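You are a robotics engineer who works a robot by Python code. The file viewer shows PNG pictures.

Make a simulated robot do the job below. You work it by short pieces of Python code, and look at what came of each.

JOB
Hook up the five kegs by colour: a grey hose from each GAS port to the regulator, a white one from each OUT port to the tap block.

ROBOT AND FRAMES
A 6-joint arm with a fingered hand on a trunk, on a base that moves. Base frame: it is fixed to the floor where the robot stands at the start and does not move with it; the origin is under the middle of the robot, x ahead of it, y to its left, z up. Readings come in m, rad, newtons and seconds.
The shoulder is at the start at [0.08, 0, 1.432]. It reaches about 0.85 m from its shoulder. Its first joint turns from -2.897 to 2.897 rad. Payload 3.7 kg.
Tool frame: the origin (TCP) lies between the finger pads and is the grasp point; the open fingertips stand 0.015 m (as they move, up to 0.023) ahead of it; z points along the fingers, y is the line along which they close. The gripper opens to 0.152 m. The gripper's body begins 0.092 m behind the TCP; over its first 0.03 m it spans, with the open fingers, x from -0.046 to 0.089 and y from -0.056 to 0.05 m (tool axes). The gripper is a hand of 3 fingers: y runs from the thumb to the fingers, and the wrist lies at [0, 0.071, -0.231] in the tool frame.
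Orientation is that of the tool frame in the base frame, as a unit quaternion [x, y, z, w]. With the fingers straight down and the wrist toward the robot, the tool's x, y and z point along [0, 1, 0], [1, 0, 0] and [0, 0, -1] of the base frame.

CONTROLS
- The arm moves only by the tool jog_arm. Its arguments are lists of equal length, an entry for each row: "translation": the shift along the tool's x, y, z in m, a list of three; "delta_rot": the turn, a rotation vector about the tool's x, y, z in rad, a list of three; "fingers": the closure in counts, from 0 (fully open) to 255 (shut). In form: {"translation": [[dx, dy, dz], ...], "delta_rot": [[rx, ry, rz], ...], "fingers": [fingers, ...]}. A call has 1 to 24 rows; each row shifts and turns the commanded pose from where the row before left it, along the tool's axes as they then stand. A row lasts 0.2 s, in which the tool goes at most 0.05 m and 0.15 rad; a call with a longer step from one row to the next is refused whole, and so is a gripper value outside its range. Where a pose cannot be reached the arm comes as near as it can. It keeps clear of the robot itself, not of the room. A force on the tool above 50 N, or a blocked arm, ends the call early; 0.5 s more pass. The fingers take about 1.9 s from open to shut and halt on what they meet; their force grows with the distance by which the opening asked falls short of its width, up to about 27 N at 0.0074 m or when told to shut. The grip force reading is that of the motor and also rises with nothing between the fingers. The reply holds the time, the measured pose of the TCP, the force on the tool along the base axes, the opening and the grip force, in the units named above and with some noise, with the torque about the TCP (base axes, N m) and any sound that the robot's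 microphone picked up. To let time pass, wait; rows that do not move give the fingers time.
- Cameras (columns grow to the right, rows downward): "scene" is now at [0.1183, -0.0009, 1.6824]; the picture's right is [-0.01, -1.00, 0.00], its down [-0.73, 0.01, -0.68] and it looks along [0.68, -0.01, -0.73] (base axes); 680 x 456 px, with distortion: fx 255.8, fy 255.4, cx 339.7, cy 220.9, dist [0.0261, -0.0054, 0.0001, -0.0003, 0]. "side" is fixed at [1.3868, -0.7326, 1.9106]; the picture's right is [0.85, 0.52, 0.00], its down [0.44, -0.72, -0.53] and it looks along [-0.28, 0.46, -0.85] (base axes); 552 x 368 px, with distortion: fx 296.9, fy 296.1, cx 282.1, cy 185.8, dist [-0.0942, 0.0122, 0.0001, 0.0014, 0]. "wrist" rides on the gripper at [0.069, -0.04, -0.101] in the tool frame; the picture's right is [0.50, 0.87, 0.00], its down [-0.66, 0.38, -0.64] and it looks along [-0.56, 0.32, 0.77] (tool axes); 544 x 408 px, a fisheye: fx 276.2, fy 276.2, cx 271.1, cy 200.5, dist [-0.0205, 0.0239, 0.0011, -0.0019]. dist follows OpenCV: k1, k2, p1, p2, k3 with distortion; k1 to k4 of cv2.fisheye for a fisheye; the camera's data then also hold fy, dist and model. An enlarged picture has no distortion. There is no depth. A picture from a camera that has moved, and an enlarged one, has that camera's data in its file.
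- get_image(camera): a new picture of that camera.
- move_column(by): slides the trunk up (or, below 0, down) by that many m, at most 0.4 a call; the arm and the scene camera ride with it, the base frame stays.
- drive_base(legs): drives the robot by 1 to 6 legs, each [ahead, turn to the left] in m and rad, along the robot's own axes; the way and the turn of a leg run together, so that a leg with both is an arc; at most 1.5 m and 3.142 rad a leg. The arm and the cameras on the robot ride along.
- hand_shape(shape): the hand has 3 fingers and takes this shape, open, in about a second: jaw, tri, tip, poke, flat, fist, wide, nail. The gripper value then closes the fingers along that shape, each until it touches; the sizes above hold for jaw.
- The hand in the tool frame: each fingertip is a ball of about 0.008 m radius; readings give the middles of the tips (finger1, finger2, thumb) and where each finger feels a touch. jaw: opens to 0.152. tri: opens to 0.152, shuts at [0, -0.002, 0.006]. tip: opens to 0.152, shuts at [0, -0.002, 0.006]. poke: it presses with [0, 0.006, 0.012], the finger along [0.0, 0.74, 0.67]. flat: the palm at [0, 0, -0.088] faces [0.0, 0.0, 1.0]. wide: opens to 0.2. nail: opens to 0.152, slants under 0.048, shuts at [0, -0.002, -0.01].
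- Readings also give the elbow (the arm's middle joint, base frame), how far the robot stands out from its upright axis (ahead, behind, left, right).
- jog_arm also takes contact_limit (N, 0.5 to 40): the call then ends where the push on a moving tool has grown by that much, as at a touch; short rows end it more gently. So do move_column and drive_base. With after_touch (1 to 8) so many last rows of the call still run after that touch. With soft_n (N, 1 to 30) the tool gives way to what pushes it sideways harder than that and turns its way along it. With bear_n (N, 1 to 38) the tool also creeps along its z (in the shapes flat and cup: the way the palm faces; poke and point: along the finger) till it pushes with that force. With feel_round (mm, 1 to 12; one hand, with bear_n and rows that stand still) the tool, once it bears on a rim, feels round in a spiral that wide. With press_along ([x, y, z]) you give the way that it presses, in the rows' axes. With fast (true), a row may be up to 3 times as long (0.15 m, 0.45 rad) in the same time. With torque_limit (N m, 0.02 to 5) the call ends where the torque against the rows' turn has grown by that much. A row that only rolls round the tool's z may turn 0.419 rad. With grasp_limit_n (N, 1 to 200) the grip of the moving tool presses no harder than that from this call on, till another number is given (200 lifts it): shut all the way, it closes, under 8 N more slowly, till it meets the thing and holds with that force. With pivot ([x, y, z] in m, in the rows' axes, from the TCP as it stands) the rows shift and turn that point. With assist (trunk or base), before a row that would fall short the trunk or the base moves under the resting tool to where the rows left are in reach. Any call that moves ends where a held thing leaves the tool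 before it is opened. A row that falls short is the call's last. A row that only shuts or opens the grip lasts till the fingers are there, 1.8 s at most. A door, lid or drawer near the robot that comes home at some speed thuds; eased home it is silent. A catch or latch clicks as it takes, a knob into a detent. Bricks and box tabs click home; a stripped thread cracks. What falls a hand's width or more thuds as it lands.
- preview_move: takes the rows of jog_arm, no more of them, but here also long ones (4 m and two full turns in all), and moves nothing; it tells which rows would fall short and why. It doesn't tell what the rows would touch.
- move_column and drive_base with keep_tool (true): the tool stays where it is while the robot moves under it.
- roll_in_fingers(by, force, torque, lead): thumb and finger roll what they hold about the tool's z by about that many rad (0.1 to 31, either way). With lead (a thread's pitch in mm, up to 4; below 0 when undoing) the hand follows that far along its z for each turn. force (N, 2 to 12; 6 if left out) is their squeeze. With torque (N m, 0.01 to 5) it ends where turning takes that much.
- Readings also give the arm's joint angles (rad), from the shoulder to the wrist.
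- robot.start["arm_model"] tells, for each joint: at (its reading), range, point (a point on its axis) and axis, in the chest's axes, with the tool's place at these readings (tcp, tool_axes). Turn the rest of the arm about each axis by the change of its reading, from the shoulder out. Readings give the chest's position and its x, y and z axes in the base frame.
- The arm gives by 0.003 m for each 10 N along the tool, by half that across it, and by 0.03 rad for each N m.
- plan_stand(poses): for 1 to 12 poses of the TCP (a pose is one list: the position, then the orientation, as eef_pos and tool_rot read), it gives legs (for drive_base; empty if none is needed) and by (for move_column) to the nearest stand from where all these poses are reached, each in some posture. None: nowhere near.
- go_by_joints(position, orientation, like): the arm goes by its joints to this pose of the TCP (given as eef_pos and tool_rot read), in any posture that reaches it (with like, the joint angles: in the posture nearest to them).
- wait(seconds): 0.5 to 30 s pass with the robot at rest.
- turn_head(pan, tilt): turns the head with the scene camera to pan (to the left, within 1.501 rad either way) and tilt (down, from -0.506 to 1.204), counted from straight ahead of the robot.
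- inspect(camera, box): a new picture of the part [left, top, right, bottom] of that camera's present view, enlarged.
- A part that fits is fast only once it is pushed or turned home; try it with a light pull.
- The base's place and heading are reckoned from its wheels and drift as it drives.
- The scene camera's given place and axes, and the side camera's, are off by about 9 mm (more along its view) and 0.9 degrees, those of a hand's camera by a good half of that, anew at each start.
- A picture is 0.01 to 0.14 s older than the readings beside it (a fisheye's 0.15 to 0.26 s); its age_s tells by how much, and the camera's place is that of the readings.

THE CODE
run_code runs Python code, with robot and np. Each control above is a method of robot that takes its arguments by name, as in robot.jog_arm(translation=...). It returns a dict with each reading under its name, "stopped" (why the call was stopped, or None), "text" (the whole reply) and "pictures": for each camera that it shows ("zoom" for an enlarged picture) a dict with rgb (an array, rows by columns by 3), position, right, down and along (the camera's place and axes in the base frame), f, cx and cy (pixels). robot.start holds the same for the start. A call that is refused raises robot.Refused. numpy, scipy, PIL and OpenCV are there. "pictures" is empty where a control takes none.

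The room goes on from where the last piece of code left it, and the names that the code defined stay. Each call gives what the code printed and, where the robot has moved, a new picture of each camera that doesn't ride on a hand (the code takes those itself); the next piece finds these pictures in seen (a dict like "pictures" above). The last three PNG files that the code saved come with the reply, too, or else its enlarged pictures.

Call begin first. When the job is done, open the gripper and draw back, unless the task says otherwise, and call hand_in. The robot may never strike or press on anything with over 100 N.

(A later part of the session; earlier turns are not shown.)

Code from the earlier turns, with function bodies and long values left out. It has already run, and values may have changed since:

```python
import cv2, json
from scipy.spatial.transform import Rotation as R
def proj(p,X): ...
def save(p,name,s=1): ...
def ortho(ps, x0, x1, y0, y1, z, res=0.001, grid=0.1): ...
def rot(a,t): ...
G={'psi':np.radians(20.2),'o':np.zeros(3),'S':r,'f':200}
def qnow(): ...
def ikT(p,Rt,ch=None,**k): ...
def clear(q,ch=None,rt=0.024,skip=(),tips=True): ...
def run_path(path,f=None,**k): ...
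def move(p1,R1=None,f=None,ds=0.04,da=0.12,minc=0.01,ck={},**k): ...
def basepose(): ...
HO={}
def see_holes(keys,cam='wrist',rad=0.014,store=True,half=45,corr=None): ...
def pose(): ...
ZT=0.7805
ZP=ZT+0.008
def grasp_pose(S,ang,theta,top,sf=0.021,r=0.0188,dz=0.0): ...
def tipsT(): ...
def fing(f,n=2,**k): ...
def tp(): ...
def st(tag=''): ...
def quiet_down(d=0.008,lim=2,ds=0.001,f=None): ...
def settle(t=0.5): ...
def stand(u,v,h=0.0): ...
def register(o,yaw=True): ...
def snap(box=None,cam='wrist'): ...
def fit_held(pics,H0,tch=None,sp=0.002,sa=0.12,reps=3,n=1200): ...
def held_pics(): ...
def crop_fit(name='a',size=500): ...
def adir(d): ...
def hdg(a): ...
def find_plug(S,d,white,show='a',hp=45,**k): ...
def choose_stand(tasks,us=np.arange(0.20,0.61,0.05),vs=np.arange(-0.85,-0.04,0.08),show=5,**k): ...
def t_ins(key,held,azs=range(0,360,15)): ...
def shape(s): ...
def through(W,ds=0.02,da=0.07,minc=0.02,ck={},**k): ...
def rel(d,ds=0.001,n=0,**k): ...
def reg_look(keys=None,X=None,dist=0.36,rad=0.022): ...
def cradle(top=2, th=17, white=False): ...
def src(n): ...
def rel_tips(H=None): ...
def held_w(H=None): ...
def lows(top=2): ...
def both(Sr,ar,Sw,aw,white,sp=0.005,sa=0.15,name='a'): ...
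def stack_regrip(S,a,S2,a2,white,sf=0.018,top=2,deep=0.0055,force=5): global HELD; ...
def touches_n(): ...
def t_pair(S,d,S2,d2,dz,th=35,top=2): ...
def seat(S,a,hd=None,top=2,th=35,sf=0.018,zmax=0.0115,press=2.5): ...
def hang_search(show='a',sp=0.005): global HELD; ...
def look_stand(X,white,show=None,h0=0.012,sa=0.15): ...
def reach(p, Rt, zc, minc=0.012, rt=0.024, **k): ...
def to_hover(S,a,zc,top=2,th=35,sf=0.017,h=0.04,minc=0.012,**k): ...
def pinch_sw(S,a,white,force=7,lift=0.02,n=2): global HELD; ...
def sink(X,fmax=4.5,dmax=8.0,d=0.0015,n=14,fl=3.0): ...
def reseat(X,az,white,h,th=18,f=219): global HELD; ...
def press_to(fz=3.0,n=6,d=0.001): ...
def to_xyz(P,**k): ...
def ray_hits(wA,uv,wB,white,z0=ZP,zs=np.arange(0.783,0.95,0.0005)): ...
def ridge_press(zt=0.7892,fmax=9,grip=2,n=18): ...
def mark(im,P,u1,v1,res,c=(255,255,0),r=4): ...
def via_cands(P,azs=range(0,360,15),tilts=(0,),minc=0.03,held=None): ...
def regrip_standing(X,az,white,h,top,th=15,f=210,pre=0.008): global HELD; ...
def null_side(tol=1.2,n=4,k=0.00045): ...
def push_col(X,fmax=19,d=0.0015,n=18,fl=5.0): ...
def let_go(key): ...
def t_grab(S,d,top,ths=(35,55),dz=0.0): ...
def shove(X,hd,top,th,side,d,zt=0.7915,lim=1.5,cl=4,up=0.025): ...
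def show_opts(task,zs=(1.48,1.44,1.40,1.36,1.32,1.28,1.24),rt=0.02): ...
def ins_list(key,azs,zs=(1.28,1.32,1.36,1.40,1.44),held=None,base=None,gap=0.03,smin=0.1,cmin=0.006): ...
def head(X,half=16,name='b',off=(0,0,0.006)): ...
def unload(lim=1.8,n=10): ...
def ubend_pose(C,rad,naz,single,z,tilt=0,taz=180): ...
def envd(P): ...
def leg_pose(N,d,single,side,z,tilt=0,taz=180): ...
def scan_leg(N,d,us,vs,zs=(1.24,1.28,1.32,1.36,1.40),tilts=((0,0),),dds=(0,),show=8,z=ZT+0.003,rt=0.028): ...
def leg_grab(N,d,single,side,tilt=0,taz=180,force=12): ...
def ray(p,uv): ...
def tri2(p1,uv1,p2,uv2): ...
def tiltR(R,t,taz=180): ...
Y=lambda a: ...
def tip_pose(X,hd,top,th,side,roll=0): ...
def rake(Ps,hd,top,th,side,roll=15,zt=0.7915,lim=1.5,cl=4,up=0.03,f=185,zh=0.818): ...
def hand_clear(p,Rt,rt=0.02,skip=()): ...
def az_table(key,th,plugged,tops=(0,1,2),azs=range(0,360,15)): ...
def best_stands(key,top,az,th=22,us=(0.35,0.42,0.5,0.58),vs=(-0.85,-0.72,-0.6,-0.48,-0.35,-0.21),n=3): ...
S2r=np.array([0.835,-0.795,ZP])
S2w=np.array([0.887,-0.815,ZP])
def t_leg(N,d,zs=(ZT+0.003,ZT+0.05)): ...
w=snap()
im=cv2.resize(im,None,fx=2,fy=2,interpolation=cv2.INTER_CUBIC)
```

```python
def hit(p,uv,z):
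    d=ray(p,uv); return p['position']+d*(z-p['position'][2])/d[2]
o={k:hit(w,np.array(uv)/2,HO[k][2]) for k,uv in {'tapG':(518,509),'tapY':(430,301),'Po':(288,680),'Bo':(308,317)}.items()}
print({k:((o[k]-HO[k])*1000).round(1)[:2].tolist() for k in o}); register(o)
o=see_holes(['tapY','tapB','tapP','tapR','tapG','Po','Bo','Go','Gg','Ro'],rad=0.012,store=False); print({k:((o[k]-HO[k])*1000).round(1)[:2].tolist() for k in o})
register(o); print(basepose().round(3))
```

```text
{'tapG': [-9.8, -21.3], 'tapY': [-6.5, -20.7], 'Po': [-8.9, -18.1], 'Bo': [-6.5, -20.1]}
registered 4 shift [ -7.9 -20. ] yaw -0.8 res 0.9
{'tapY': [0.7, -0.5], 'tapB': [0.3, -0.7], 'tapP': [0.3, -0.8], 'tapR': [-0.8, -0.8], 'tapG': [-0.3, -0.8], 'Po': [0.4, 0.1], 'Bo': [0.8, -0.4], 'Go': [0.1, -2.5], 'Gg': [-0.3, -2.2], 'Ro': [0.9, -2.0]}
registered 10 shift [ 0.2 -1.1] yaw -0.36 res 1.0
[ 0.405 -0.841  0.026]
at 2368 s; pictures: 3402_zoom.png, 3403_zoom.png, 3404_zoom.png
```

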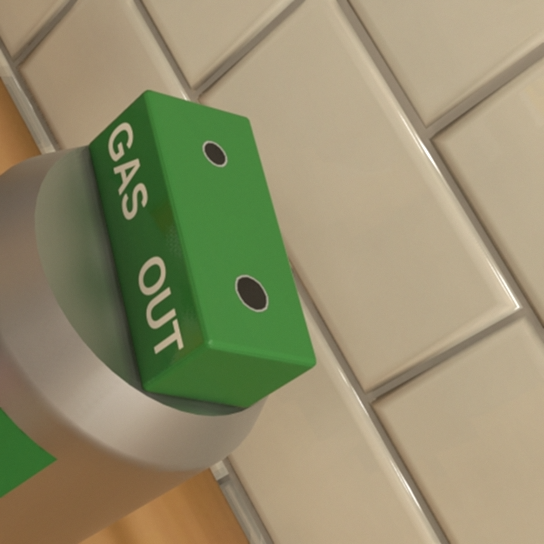

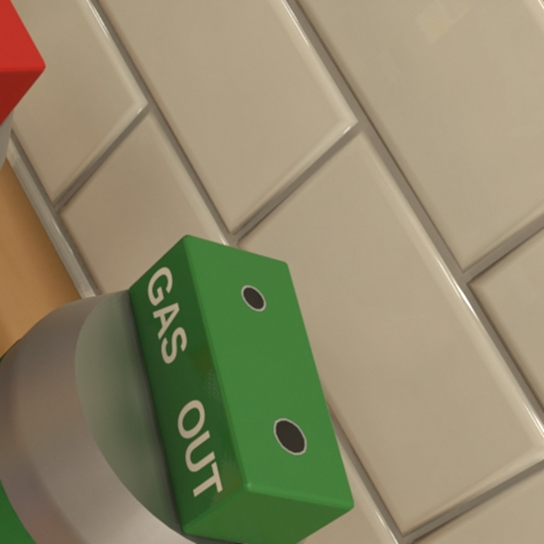

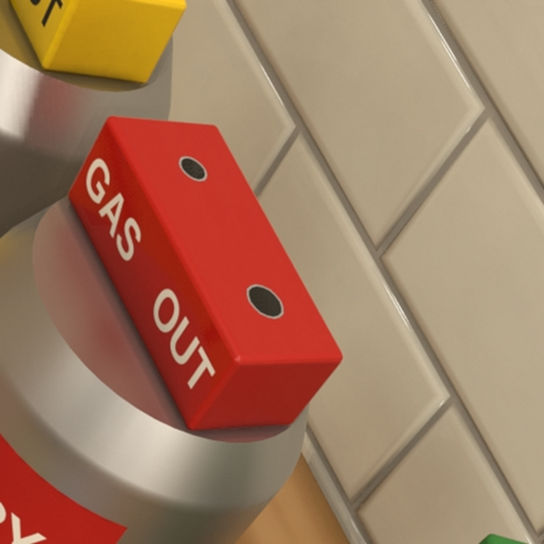

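```python
G['canopy']=False; b=basepose()
r1=scan_leg([0.765,-0.935],62,[b[0]],[b[1]],zs=(1.24,1.32,1.40,1.48),show=6,rt=0.024)
r2=scan_leg([0.725,-1.015],62,[b[0]],[b[1]],zs=(1.24,1.32,1.40,1.48),show=6,rt=0.024,z=ZT+0.02)
```

```text
(0.8, 1, 1, 0, 0, 0, np.float64(0.40502799859950417), np.float64(-0.8411283808598418), 1.48, 0.56, (0.0688, 'self', 'elbow'), [0.54, -0.03, 1.25, 0.75, -1.0, 1.7])
(0.8, 0, 1, 0, 0, 0, np.float64(0.40502799859950417), np.float64(-0.8411283808598418), 1.48, 0.5, (0.0709, 'kegP', 'wrist'), [0.09, 0.04, 1.17, -0.75, -1.22, -1.42])
(0.73, 0, -1, 0, 0, 0, np.float64(0.40502799859950417), np.float64(-0.8411283808598418), 1.48, 0.23, (0.1016, 'kegP', 'tk1'), [0.53, 0.19, 0.96, 0.57, -1.58, 0.89])
(0.63, 2, -1, 0, 0, 0, np.float64(0.40502799859950417), np.float64(-0.8411283808598418), 1.48, 0.13, (0.0365, 'self', 'elbow'), [0.27, -0.13, 1.35, -0.27, -0.55, -2.74])
(0.61, 1, -1, 0, 0, 0, np.float64(0.40502799859950417), np.float64(-0.8411283808598418), 1.48, 0.11, (0.1016, 'kegP', 'f1k1'), [0.16, 0.26, 0.86, -0.44, -1.67, -0.64])
(0.8, 1, 1, 0, 0, 0, np.float64(0.40502799859950417), np.float64(-0.8411283808598418), 1.48, 0.58, (0.079, 'self', 'elbow'), [0.86, 0.01, 1.27, 0.73, -1.26, 1.49])
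(0.8, 0, 1, 0, 0, 0, np.float64(0.40502799859950417), np.float64(-0.8411283808598418), 1.48, 0.62, (0.0677, 'self', 'elbow'), [0.41, -0.05, 1.34, -0.72, -1.07, -1.73])
(0.66, 1, -1, 0, 0, 0, np.float64(0.40502799859950417), np.float64(-0.8411283808598418), 1.48, 0.16, (0.1298, 'self', 'elbow'), [0.43, 0.17, 1.07, -0.57, -1.66, -0.91])
(0.58, 2, -1, 0, 0, 0, np.float64(0.40502799859950417), np.float64(-0.8411283808598418), 1.48, 0.08, (0.039, 'self', 'elbow'), [0.67, -0.15, 1.44, 0.21, -0.61, 2.83])
at 2368 s; pictures: none, as the robot has not moved
```

```python
shape('nail'); fing(200); G['canopy']=True
N=np.array([0.765,-0.935,0]); p,Rt=leg_pose(N,62,1,1,ZT+0.07)
reach(p,Rt,1.48,rt=0.028); G['canopy']=False
w=snap(); save(ortho([w],0.66,0.90,-1.10,-0.80,ZT+0.003,0.0004,0.05),'a'); print(tipsT().round(3))
```

```text
posture [[0.57, -0.12, 1.61, 0.66, -1.21, 1.89]]
[[ 0.769 -0.96   0.86 ]
 [ 0.746 -0.924  0.859]
 [ 0.787 -0.922  0.859]]
at 2377 s; pictures: scene, side, a.png
```

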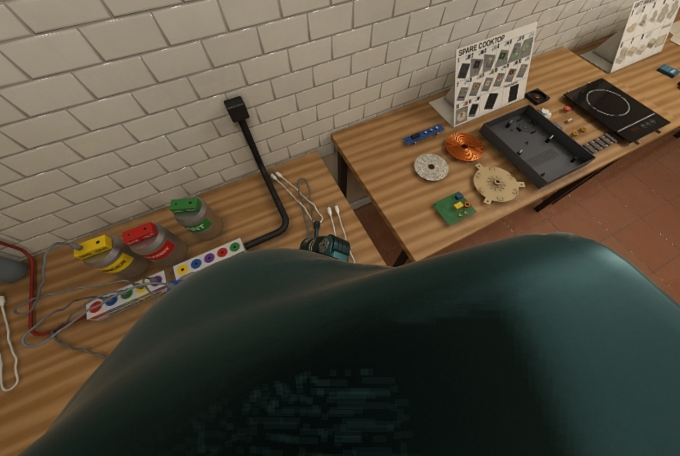

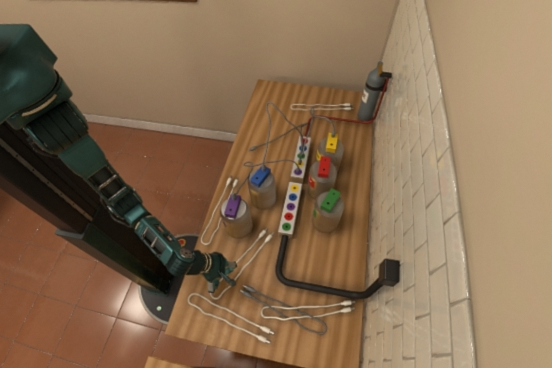

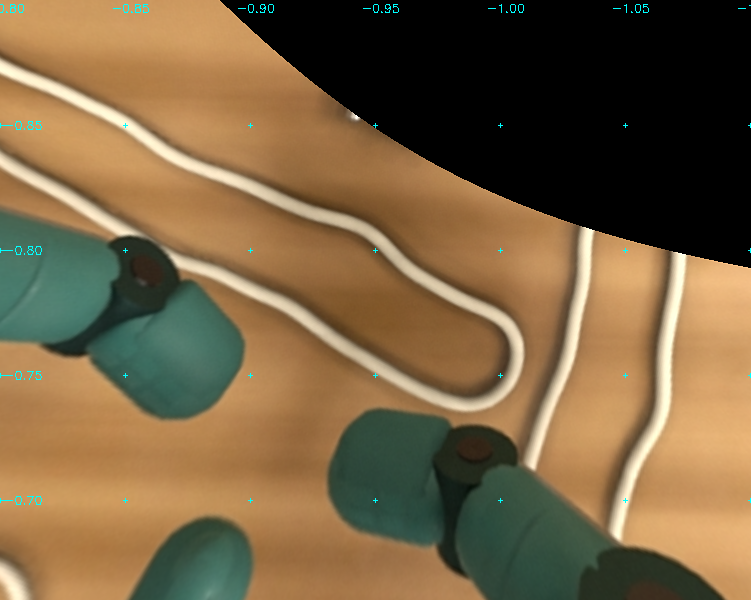

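```python
def leg_grab(N,d,single,side,tilt=0,taz=180,force=12,lift=0.056,f0=197):
    p,Rt=leg_pose(N,d,single,side,ZT+0.022,tilt,taz); fing(f0)
    move(p,Rt,minc=0.002,ds=0.008,ck={'rt':0.028,'tips':False,'skip':('table',)},contact_limit=4); settle()
    quiet_down(0.03,2.5,0.002); st('down')
    fing(255,6,grasp_limit_n=force,bear_n=3); st('shut')
    rel([0,0,lift],0.008,n=2); st('lifted')
leg_grab([0.7635,-0.935],58,1,1,lift=0.022,f0=202)
rel([-0.04,-0.088,0],0.008,n=2); settle()
tiles=[snap([x,y,x+100,y+67],'side') for x in (175,) for y in (215,280)]
save(ortho(tiles,0.62,1.02,-1.18,-0.66,ZP,0.0006,0.05),'a')
```

```text
down z 0.7788 tipz [0.7895 0.7887 0.7887] r [0.0248 0.0236 0.0247] tz [-0.0107 -0.0099 -0.0099] [False, False, True] chord None 0.0321 0.0 [0.9, 0.4, -0.6]
shut z 0.7793 tipz [0.7881 0.7881 0.789 ] r [0.0083 0.012  0.009 ] tz [-0.0088 -0.0088 -0.0097] [True, True, False] chord None 0.0013 12.4 [0.8, -1.6, 3.0]
lifted z 0.8008 tipz [0.8096 0.8096 0.8105] r [0.0083 0.012  0.009 ] tz [-0.0088 -0.0088 -0.0097] [False, False, False] chord None 0.0014 12.4 [-0.1, -1.2, -1.0]
at 2390 s; pictures: scene, side, a.png
```

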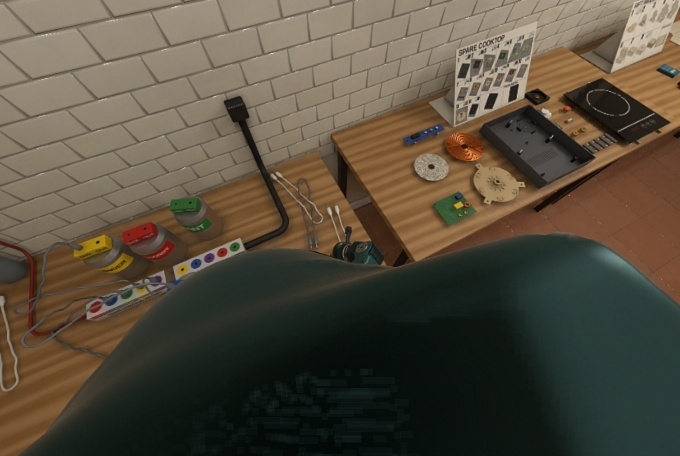

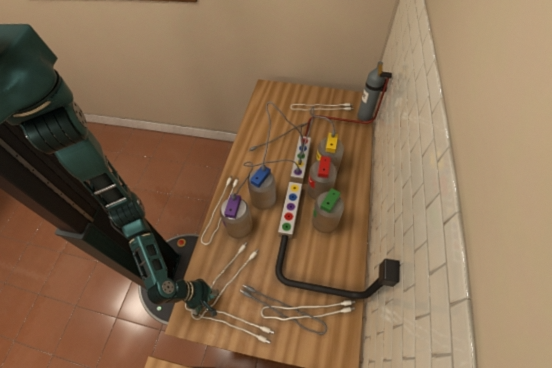

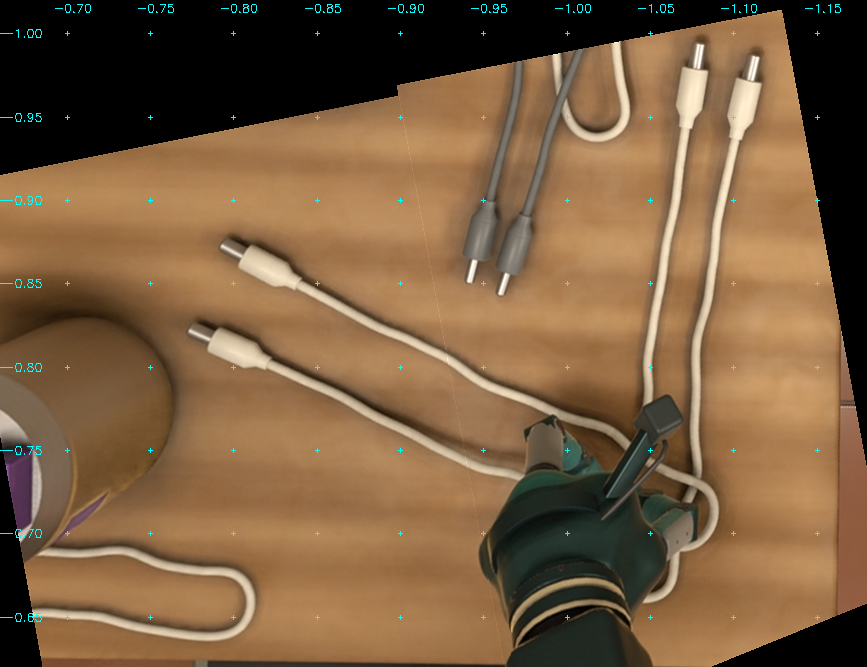

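```python
quiet_down(0.018,1.5,0.002); st('down'); fing(205,grasp_limit_n=200); move(pose()[0]+[0,0,0.07],minc=-1,ds=0.01); settle()
shape('tri'); fing(203)
tiles=[snap([x,y,x+100,y+67],'side') for x in (175,) for y in (215,280)]
save(ortho(tiles,0.62,1.02,-1.18,-0.66,ZP,0.0006,0.05),'a')
Sr=np.array([0.818,-0.787,ZP]); Sw=np.array([0.868,-0.805,ZP]); ar=adir(68); aw=adir(62)
for top in (2,0): show_opts(t_pair(Sr,68,Sw,62,0.0156,top=top),zs=(1.48,1.40,1.32,1.28,1.24,1.20,1.16))
```

```text
down z 0.784 tipz [0.7928 0.7928 0.7937] r [0.0083 0.012  0.009 ] tz [-0.0088 -0.0088 -0.0097] [False, False, False] chord None 0.001 11.8 [0.6, 0.7, 1.7]
2 1.4 0.04 (0.0095, 'table', 'f1m') [ 0.67  0.29  0.5   1.45 -1.82  0.79] [ 0.64  0.33  0.51  1.56 -1.72  0.85]
2 1.32 0.16 (0.0095, 'table', 'f1m') [ 0.67  0.05  1.24  1.58 -1.84  1.3 ] [ 0.64  0.11  1.23  1.63 -1.71  1.35]
2 1.28 0.17 (0.0095, 'table', 'f1m') [ 0.67  0.    1.45  1.63 -1.84  1.47] [ 0.64  0.07  1.43  1.65 -1.7   1.51]
2 1.24 0.18 (0.0095, 'table', 'f1m') [ 0.67 -0.02  1.63  1.67 -1.83  1.64] [ 0.64  0.06  1.6   1.67 -1.68  1.67]
2 1.2 0.2 (0.0095, 'table', 'f1m') [ 0.67 -0.02  1.78  1.71 -1.81  1.79] [ 0.64  0.06  1.75  1.69 -1.67  1.82]
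2 1.16 0.22 (-0.0117, 'table', 'elbow') [ 0.67 -0.    1.92  1.74 -1.78  1.94] [ 0.64  0.08  1.88  1.7  -1.65  1.97]
at 2399 s; pictures: scene, side, a.png
```

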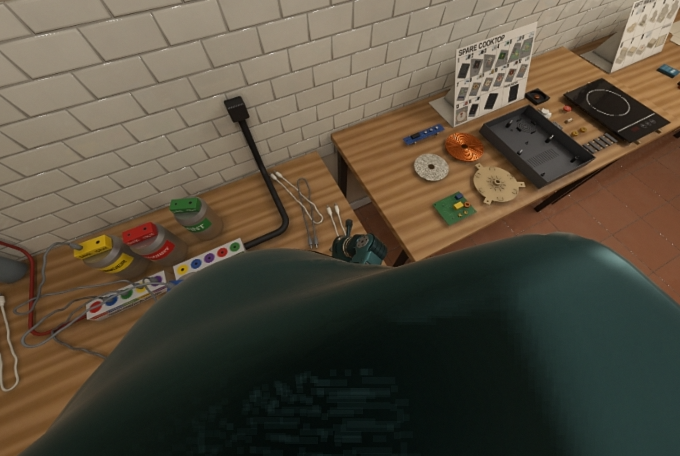

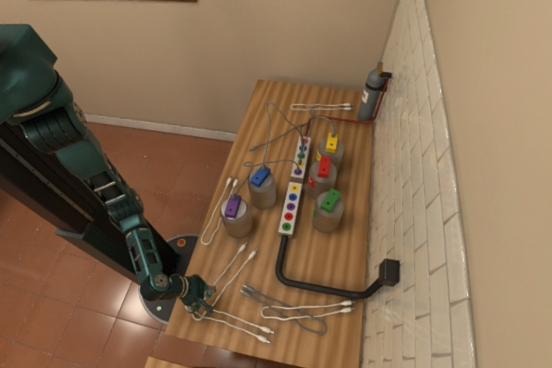

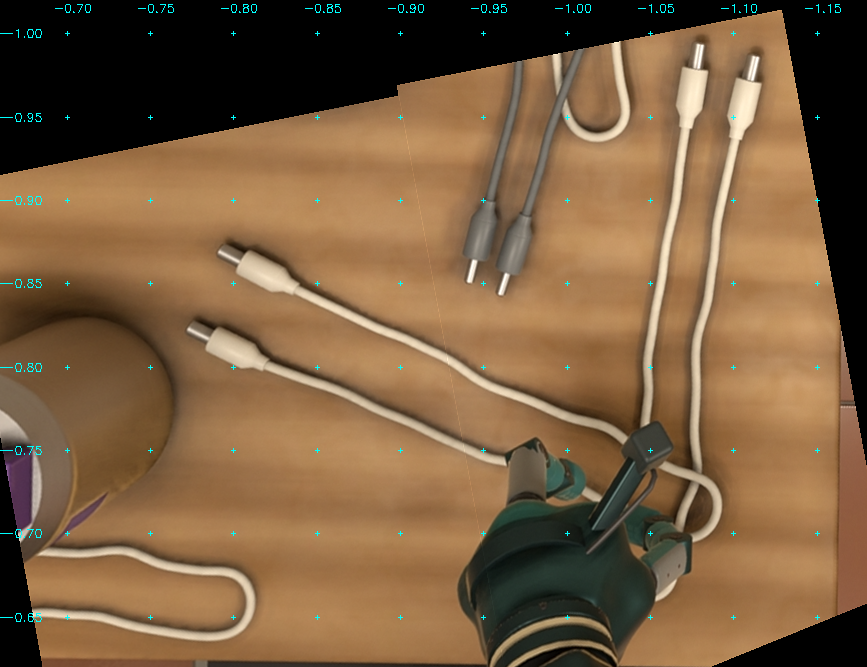

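```python
G['top']=2; TOP=2
to_hover(Sr,ar,1.30,top=2); fing(150); settle()
Sr,ar=find_plug(Sr,68,True,show=None,hp=70,sp=0.006)
Sw,aw=find_plug(Sw,62,True,show=None,hp=70,sp=0.006)
Sr,ar,Sw,aw=both(Sr,ar,Sw,aw,True,name='b'); print(qnow().round(2)); save(snap(),'a')
```

```text
posture [[0.66, -0.01, 1.55, 1.65, -1.82, 1.56]]
plug [ 0.8169 -0.7877  0.7886] 64.0 0.797
plug [ 0.8629 -0.8065  0.7895] 62.6 0.595
target [ 0.817  -0.7878  0.7887] 64.0 0.781 twin [ 0.8629 -0.8065  0.7895] 62.6 0.585
[ 0.66 -0.    1.49  1.64 -1.83  1.51]
at 2409 s; pictures: scene, side, b.png, a.png
```

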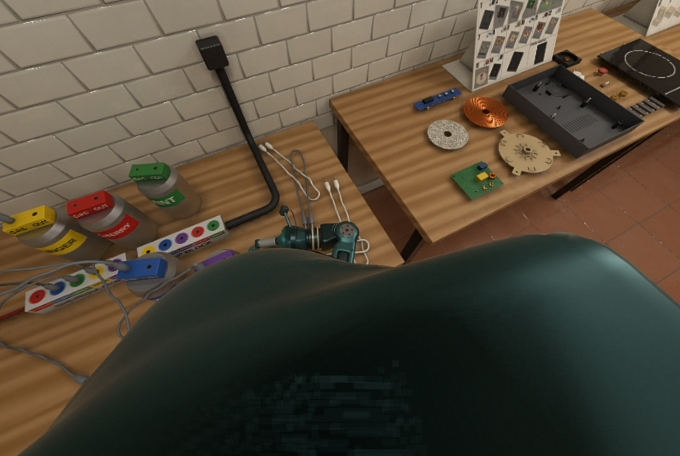

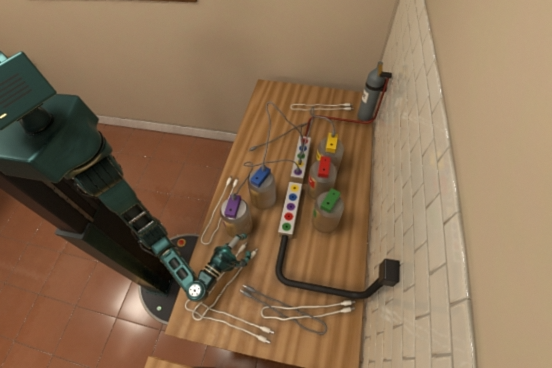

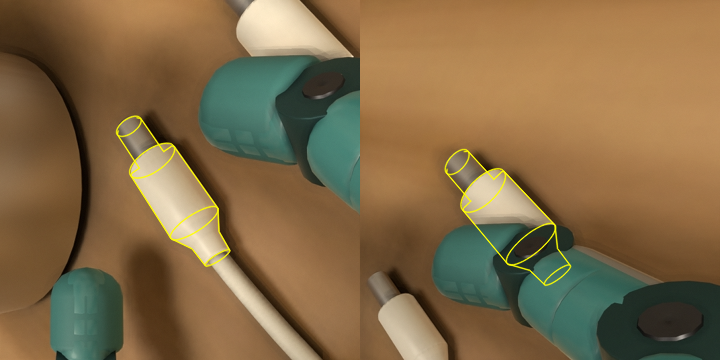

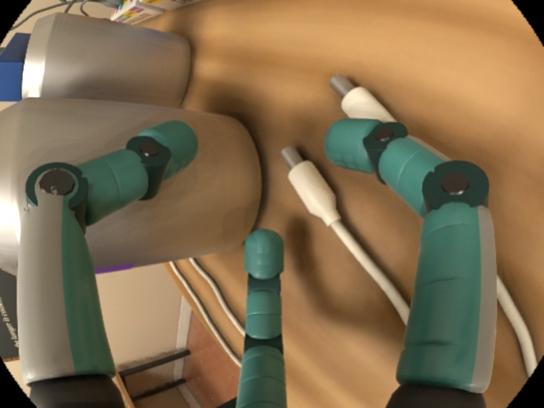

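```python
ok=seat(Sr,ar,top=2)
S2,a2=find_plug(Sw,hdg(aw),True,show=None,hp=70,sp=0.002,sa=0.05)
if np.linalg.norm((S2-Sw)[:2])<0.003: Sw=(Sw+S2)/2
if ok:
    ok=stack_regrip(Sr,ar,Sw,aw,True,top=2,deep=0.006)
    if ok and touches_n()>=2:
        fing(255,5,grasp_limit_n=200); st('shut')
        HELD=fit_held(held_pics(),cradle(2,22,True),tp()); rel_tips(); crop_fit('b')
```

```text
208 z 0.8013 tipz [0.7887 0.789  0.8144] r [0.0218 0.0219 0.0215] tz [0.0065 0.0062 0.0078] [False, False, False] chord None 0.0277 0.1 [-0.8, 0.3, 1.1]
219 z 0.7999 tipz [0.789  0.7887 0.8115] r [0.0184 0.0187 0.019 ] tz [0.0057 0.006  0.007 ] [True, True, False] chord 37.1 0.0211 0.1 [-0.1, 0.9, 2.2]
plug [ 0.863  -0.8065  0.789 ] 62.8 0.801
pinched z 0.7992 tipz [0.7893 0.7895 0.8019] r [0.0159 0.0151 0.0066] tz [0.0056 0.0057 0.0048] [True, True, True] chord 16.5 0.009 5.2 [0.0, 0.6, 2.5]
over twin z 0.8166 tipz [0.8076 0.8069 0.8193] r [0.016  0.0151 0.0066] tz [0.0054 0.0057 0.0048] [True, True, True] chord 14.8 0.0092 5.9 [0.2, 0.1, -0.8]
215 z 0.8169 tipz [0.8055 0.805  0.8294] r [0.0204 0.0206 0.0194] tz [0.0059 0.0062 0.0059] [False, False, False] chord None 0.0238 0.2 [-0.3, -0.1, 0.4]
low z 0.8088 tipz [0.7975 0.797  0.8213] r [0.0204 0.0206 0.0194] tz [0.0059 0.0062 0.0059] [False, False, False] chord None 0.024 0.1 [0.8, -1.0, 0.1]
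10 N z 0.8092 tipz [0.8    0.7989 0.8149] r [0.0142 0.0161 0.0104] tz [0.006  0.0065 0.0049] [True, True, True] chord 15.5 0.012 10.2 [0.1, -0.3, 1.1]
up z 0.82 tipz [0.8108 0.8096 0.8244] r [0.0142 0.0161 0.0087] tz [0.006  0.0065 0.0048] [True, True, True] chord 14.4 0.0116 10.3 [0.4, -0.2, -0.4]
shut z 0.8201 tipz [0.8116 0.8111 0.824 ] r [0.0138 0.0147 0.0073] tz [0.0042 0.0055 0.0036] [True, True, True] chord 14.3 0.0117 27.1 [0.9, -0.1, 0.0]
held [ 1.1 -3.5 19.7] [ 0.06  -0.536  0.842] th 32.6 score 0.525 off [-0.6 -0.9]
tips (behind shoulder, left, up) mm [[18.2, -11.6, -1.3], [18.4, 13.0, -0.8], [11.6, 0.5, 11.9]]
at 2429 s; pictures: scene, side, a.png, b.png
```

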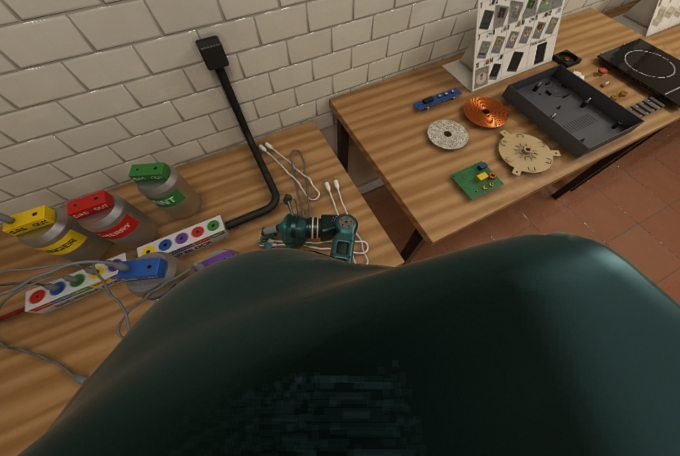

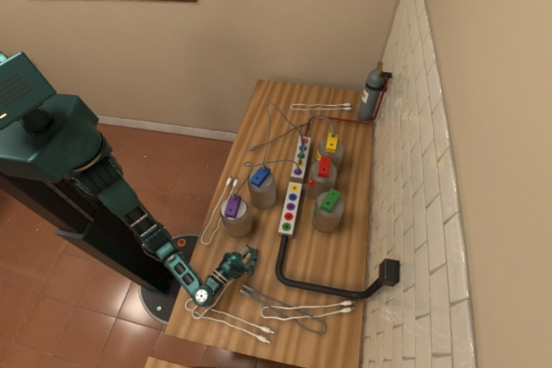

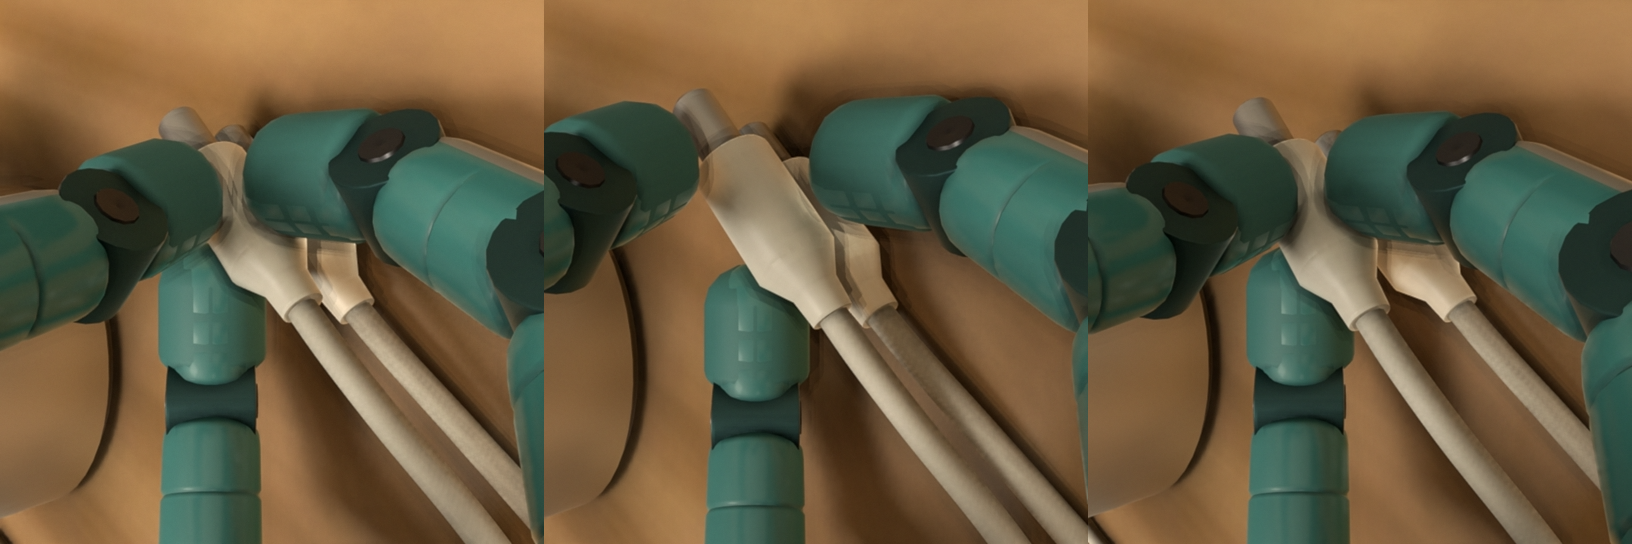

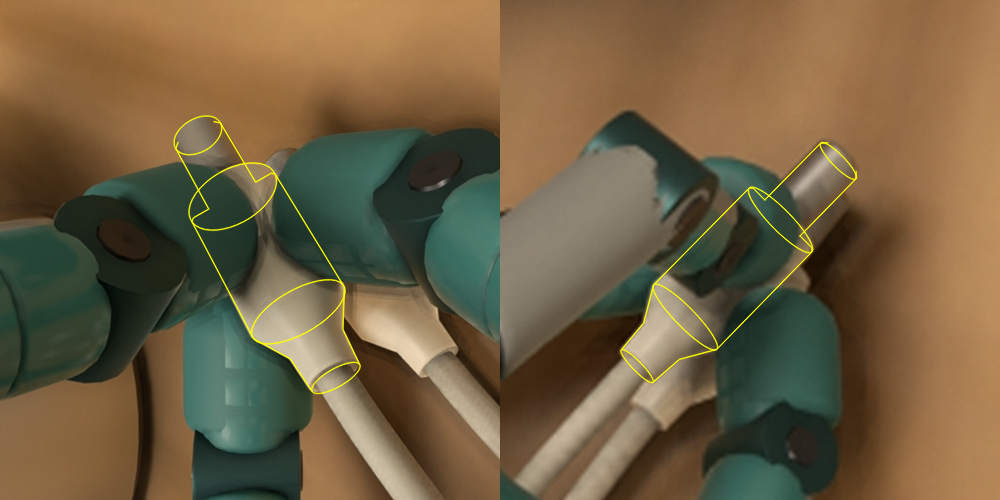

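```python
fing(255,1,grasp_limit_n=8)
rel(adir(hdg(aw)+90)*0.004-adir(hdg(aw))*0.03+[0,0,0.006],0.008,n=2); st('aside')
S2,a2=find_plug(Sw,hdg(aw),True,show='b',hp=70,sp=0.003,sa=0.1)
HELD=fit_held(held_pics(),HELD,tp()); rel_tips(); save(snap([165,85,405,325]),'a')
```

```text
aside z 0.826 tipz [0.8169 0.8167 0.8316] r [0.0154 0.0153 0.0103] tz [0.0058 0.0046 0.0049] [True, True, True] chord 15.5 0.0129 8.6 [-0.5, 1.0, -0.5]
plug [ 0.8408 -0.7949  0.7892] 42.9 0.323
held [ 1.1 -3.8 20.6] [ 0.072 -0.534  0.842] th 32.6 score 0.538 off [-0.1 -0.4]
tips (behind shoulder, left, up) mm [[17.4, -13.8, -1.9], [20.9, 12.7, -0.9], [9.8, -0.4, 13.9]]
at 2432 s; pictures: scene, side, b.png, a.png
```

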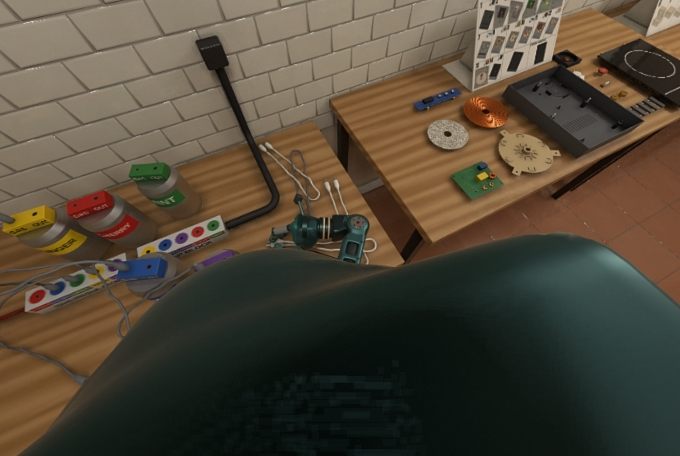

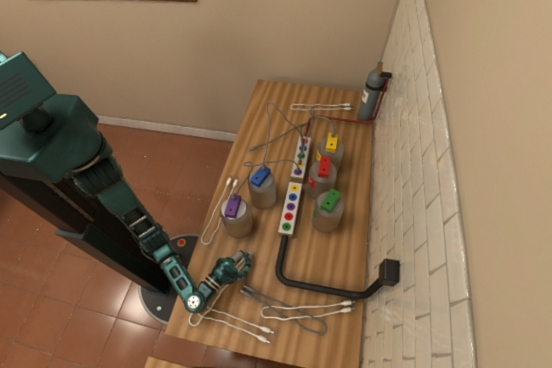

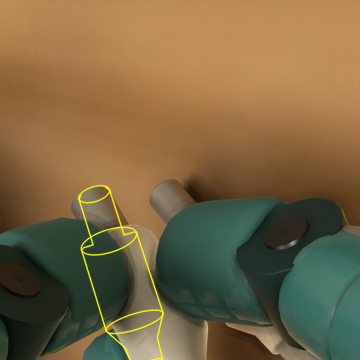

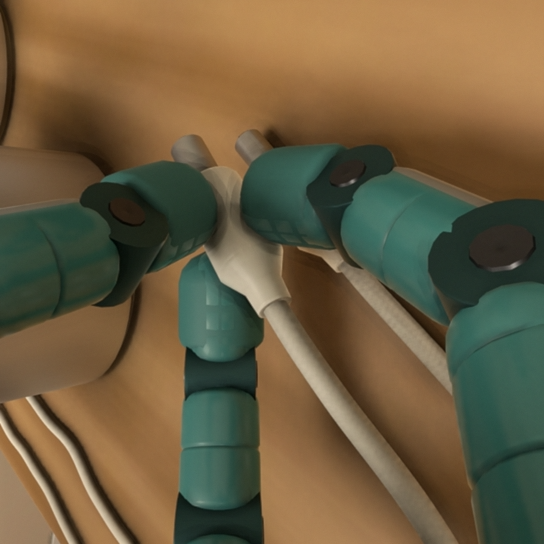

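```python
rel(adir(hdg(aw)+90)*0.04+adir(hdg(aw))*0.015,0.008,n=2); st('aside')
w=snap(); save(ortho([w],0.76,0.94,-0.92,-0.72,ZP,0.0003,0.05),'a')
S2,a2=find_plug(Sw-aw*0.015,hdg(aw),True,show='b',hp=70,sp=0.008,sa=0.1)
```

```text
aside z 0.8259 tipz [0.8169 0.8167 0.8316] r [0.0154 0.0153 0.0103] tz [0.0058 0.0046 0.0049] [True, True, True] chord 15.3 0.013 8.1 [-0.4, -0.1, -0.2]
plug [ 0.8514 -0.8216  0.7883] 66.1 0.795
at 2434 s; pictures: scene, side, a.png, b.png
```

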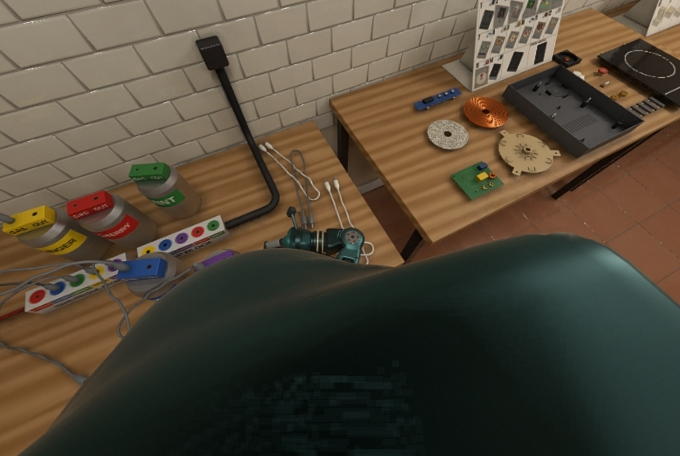

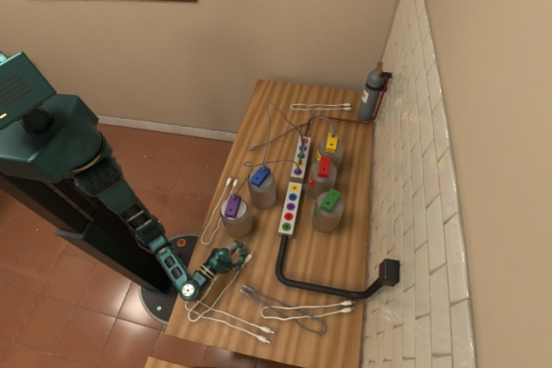

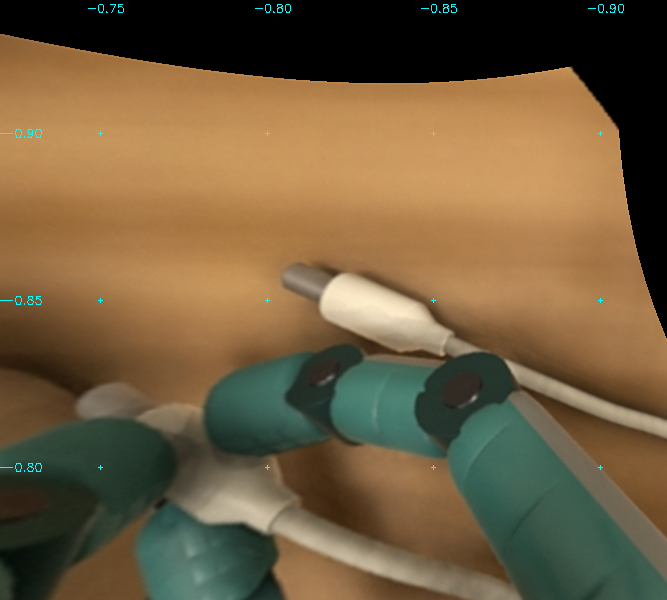

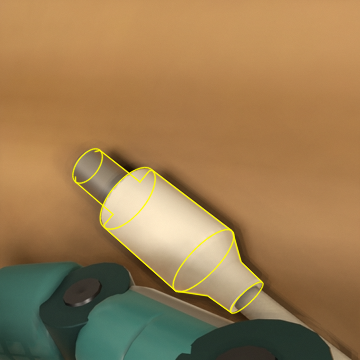

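```python
def deep_close(S2,a2,white,top,th=28,deep=0.008,sf=0.017,f=215):
    global HELD
    fing(f,2); st('open')
    p,Rt=grasp_pose(S2,np.arctan2(a2[1],a2[0]),np.radians(th),top,sf=sf); T=(np.array(G['S']['fingertips'])@Rt.T)[lows(top)].mean(0)
    p0,R0=pose(); T0=tipsT()[lows(top)].mean(0); z1=ZP+0.0156-deep
    C=np.array([*T0[:2],z1]) if S2 is None else np.array([*(S2-a2*sf)[:2],z1]); C=np.array([*T0[:2],z1])+a2*np.clip((C-T0)@a2,-0.004,0.004)
    Tt=R0.T@(T0-p0); path=[]
    for t in np.linspace(0,1,6)[1:]:
        Rk=R.from_rotvec(R.from_matrix(Rt@R0.T).as_rotvec()*t).as_matrix()@R0; path.append((T0+(C-T0)*t-Rk@Tt,Rk))
    run_path(path+[path[-1]],contact_limit=3); st('low'); G['pic_low']=snap([185,105,385,305])
    fing(255,4,grasp_limit_n=10); st('10 N')
    pp,RR=pose(); HELD={'S':RR.T@(np.array([S2[0],S2[1],ZP+0.0166])-pp),'a':RR.T@a2,'white':white}
    rel([0,0,0.012],0.003); st('up')
    save(np.hstack([G['pic_over']['rgb'],G['pic_low']['rgb'],snap([185,105,385,305])['rgb']]),'a')
def restack(S2,a2,white,top,**k):
    p,Rt=pose(); S,a=held_w(); ax=np.cross(a,a2); ang=np.arcsin(np.linalg.norm(ax)); R1=(rot(ax/np.linalg.norm(ax),ang) if ang>1e-3 else np.eye(3))@Rt
    p1=np.array([S2[0],S2[1],ZP+0.0156+0.0005])-R1@HELD['S']
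    through([(p1+[0,0,0.007],R1),(p1,R1),(p1,R1)],ds=0.008,minc=-1); st('over twin'); G['pic_over']=snap([185,105,385,305])
    deep_close(S2,a2,white,top,**k)
print(clear(ikT(*grasp_pose(S2,np.radians(66),np.radians(28),2,dz=0.0075))[0],rt=0.02,tips=False))
restack(S2,a2,True,2)
if touches_n()>=2:
    fing(255,5,grasp_limit_n=200); st('shut')
    HELD=fit_held(held_pics(),cradle(2,22,True),tp()); rel_tips(); crop_fit('b')
```

```text
(0.0119, 'table', 'f2k1')
over twin z 0.8128 tipz [0.8038 0.8035 0.8188] r [0.0154 0.0153 0.0103] tz [0.0058 0.0046 0.0049] [True, True, True] chord 16.0 0.013 7.4 [-0.1, 0.7, 0.1]
open z 0.813 tipz [0.8018 0.8012 0.8263] r [0.0205 0.0199 0.0195] tz [0.0056 0.0061 0.0057] [False, False, False] chord None 0.0245 0.0 [0.0, -0.6, 0.2]
low z 0.8074 tipz [0.796  0.7956 0.8222] r [0.0191 0.0199 0.0196] tz [0.0063 0.0061 0.0053] [False, False, False] chord None 0.0249 0.0 [-0.3, 0.0, 0.3]
10 N z 0.8075 tipz [0.7982 0.7973 0.8158] r [0.0145 0.0159 0.0122] tz [0.0064 0.0053 0.0052] [True, True, True] chord 15.1 0.0136 10.0 [-0.6, 0.6, -0.9]
up z 0.8198 tipz [0.8107 0.8109 0.8282] r [0.0138 0.0151 0.0122] tz [0.0057 0.0061 0.0052] [True, True, True] chord 14.3 0.0142 9.6 [-0.8, 0.2, -0.9]
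shut z 0.8197 tipz [0.8106 0.8107 0.8273] r [0.0138 0.014  0.0107] tz [0.0057 0.0052 0.0039] [True, True, True] chord 15.6 0.0145 27.0 [-0.2, 0.4, -1.0]
held [ 1.9 -3.2 16.5] [ 0.09  -0.424  0.901] th 25.7 score 0.545 off [-0.5 -0.9]
tips (behind shoulder, left, up) mm [[13.2, -10.9, -5.3], [15.9, 12.6, -4.2], [8.3, 0.6, 12.2]]
at 2443 s; pictures: scene, side, a.png, b.png
```

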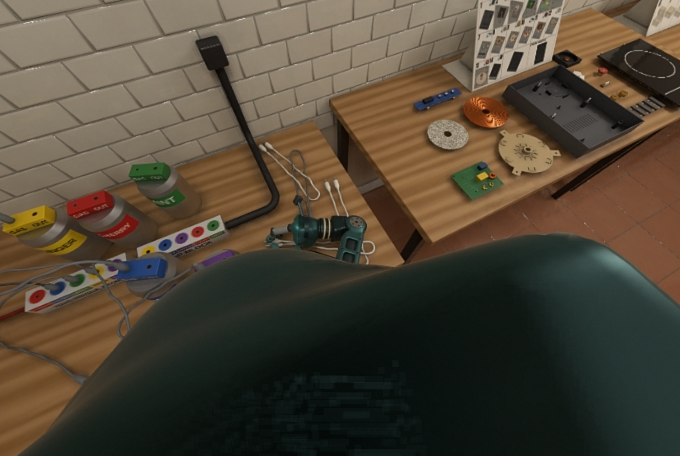

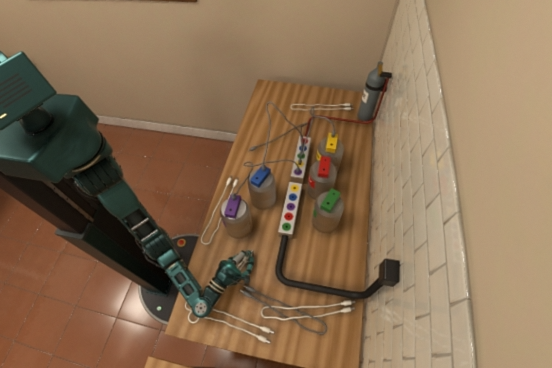

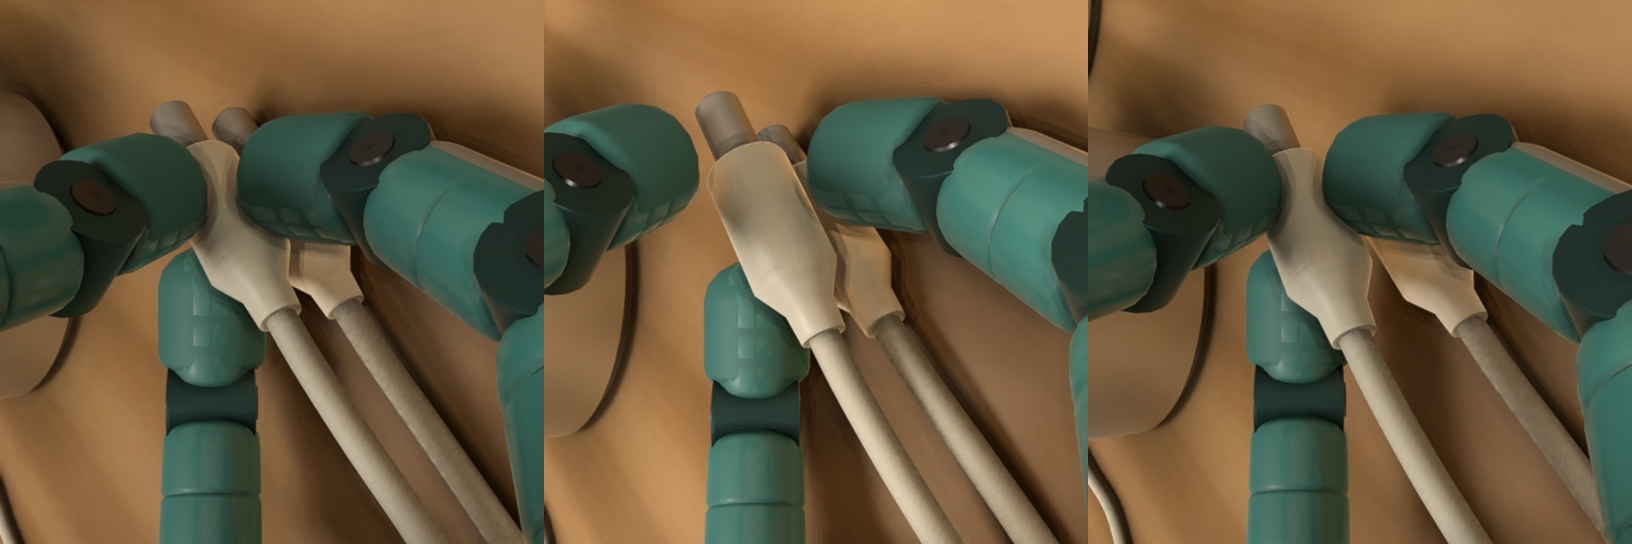

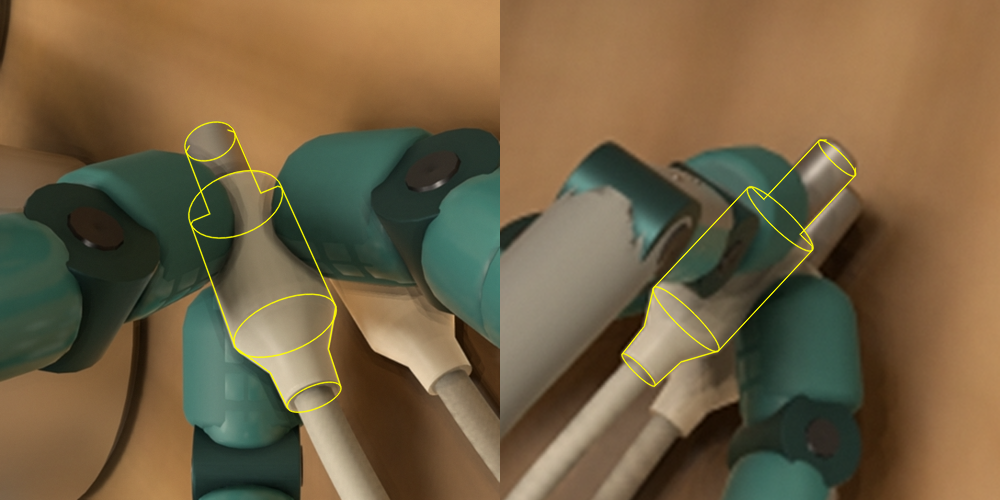

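```python
G['target']='tapY'; b=basepose()
move(pose()[0]+[0.0,0.0,0.08],minc=-1,ds=0.01); settle(1); st('up')
HELD=fit_held(held_pics(),HELD,tp()); rel_tips()
for u in (0.50,0.54,0.58):
    print('u',u); ins_list('tapY',range(135,171,5),zs=(1.32,1.36,1.40,1.44,1.48),base=(u,b[1]),smin=0.1,cmin=0.004)
```

```text
up z 0.8998 tipz [0.8908 0.8908 0.9074] r [0.0138 0.014  0.0107] tz [0.0057 0.0052 0.0039] [True, True, True] chord 15.3 0.0141 27.3 [0.1, 0.6, -0.2]
held [ 2.  -3.1 16.3] [ 0.096 -0.423  0.901] th 25.7 score 0.536 off [-0.9 -1.7]
tips (behind shoulder, left, up) mm [[13.0, -10.8, -5.4], [15.8, 12.7, -4.3], [8.1, 0.6, 12.1]]
u 0.5
135 (0.19, 1.36, (0.0102, 'kegR', 'f1k1'), [-0.78, 0.78, 0.76, 0.24, -1.69, 1.39])
140 (0.16, 1.36, (0.0146, 'kegR', 'f1k1'), [-0.78, 0.76, 0.8, 0.22, -1.73, 1.31])
145 (0.12, 1.36, (0.0176, 'kegB', 'palm'), [-0.79, 0.74, 0.84, 0.21, -1.76, 1.23])
150 (0.13, 1.4, (0.0131, 'kegB', 'palm'), [-0.79, 0.77, 0.63, 0.19, -1.6, 1.11])
155 (0.16, 1.4, (0.0087, 'kegB', 'palm'), [-0.79, 0.74, 0.68, 0.17, -1.64, 1.03])
160 (0.19, 1.4, (0.0046, 'kegB', 'palm'), [-0.79, 0.72, 0.73, 0.15, -1.68, 0.94])
u 0.54
135 (0.25, 1.4, (0.0102, 'kegR', 'f1k1'), [-0.84, 0.67, 0.82, 0.24, -1.63, 1.43])
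135 (0.1, 1.36, (0.0102, 'kegR', 'f1k1'), [-0.84, 0.65, 1.02, 0.25, -1.79, 1.47])
140 (0.22, 1.4, (0.0146, 'kegR', 'f1k1'), [-0.84, 0.65, 0.86, 0.23, -1.66, 1.35])
145 (0.19, 1.4, (0.0176, 'kegB', 'palm'), [-0.84, 0.63, 0.89, 0.22, -1.7, 1.27])
145 (0.11, 1.44, (0.0176, 'kegB', 'palm'), [-0.84, 0.7, 0.6, 0.22, -1.48, 1.23])
150 (0.15, 1.4, (0.0131, 'kegB', 'palm'), [-0.85, 0.62, 0.93, 0.2, -1.73, 1.19])
150 (0.14, 1.44, (0.0131, 'kegB', 'palm'), [-0.85, 0.68, 0.66, 0.2, -1.52, 1.15])
155 (0.18, 1.44, (0.0087, 'kegB', 'palm'), [-0.85, 0.65, 0.7, 0.18, -1.56, 1.07])
155 (0.12, 1.4, (0.0087, 'kegB', 'palm'), [-0.85, 0.6, 0.96, 0.19, -1.76, 1.11])
160 (0.21, 1.44, (0.0046, 'kegB', 'palm'), [-0.85, 0.63, 0.75, 0.16, -1.6, 0.99])
u 0.58
135 (0.26, 1.44, (0.0102, 'kegR', 'f1k1'), [-0.9, 0.59, 0.82, 0.25, -1.53, 1.47])
135 (0.18, 1.4, (0.0102, 'kegR', 'f1k1'), [-0.9, 0.55, 1.04, 0.25, -1.71, 1.52])
140 (0.28, 1.44, (0.0146, 'kegR', 'f1k1'), [-0.91, 0.57, 0.85, 0.24, -1.56, 1.4])
140 (0.15, 1.4, (0.0146, 'kegR', 'f1k1'), [-0.91, 0.54, 1.06, 0.24, -1.74, 1.44])
145 (0.28, 1.44, (0.0176, 'kegB', 'palm'), [-0.91, 0.56, 0.88, 0.23, -1.6, 1.32])
145 (0.12, 1.4, (0.0176, 'kegB', 'palm'), [-0.91, 0.53, 1.09, 0.23, -1.77, 1.36])
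150 (0.25, 1.44, (0.0131, 'kegB', 'palm'), [-0.91, 0.54, 0.91, 0.21, -1.63, 1.24])
155 (0.22, 1.44, (0.0087, 'kegB', 'palm'), [-0.91, 0.52, 0.94, 0.2, -1.66, 1.16])
155 (0.13, 1.48, (0.0087, 'kegB', 'palm'), [-0.91, 0.6, 0.64, 0.2, -1.44, 1.11])
160 (0.19, 1.44, (0.0046, 'kegB', 'palm'), [-0.91, 0.51, 0.97, 0.18, -1.69, 1.07])
160 (0.17, 1.48, (0.0046, 'kegB', 'palm'), [-0.91, 0.57, 0.69, 0.18, -1.47, 1.03])
at 2446 s; pictures: scene, side, 3504_zoom.png, 3506_zoom.png
```

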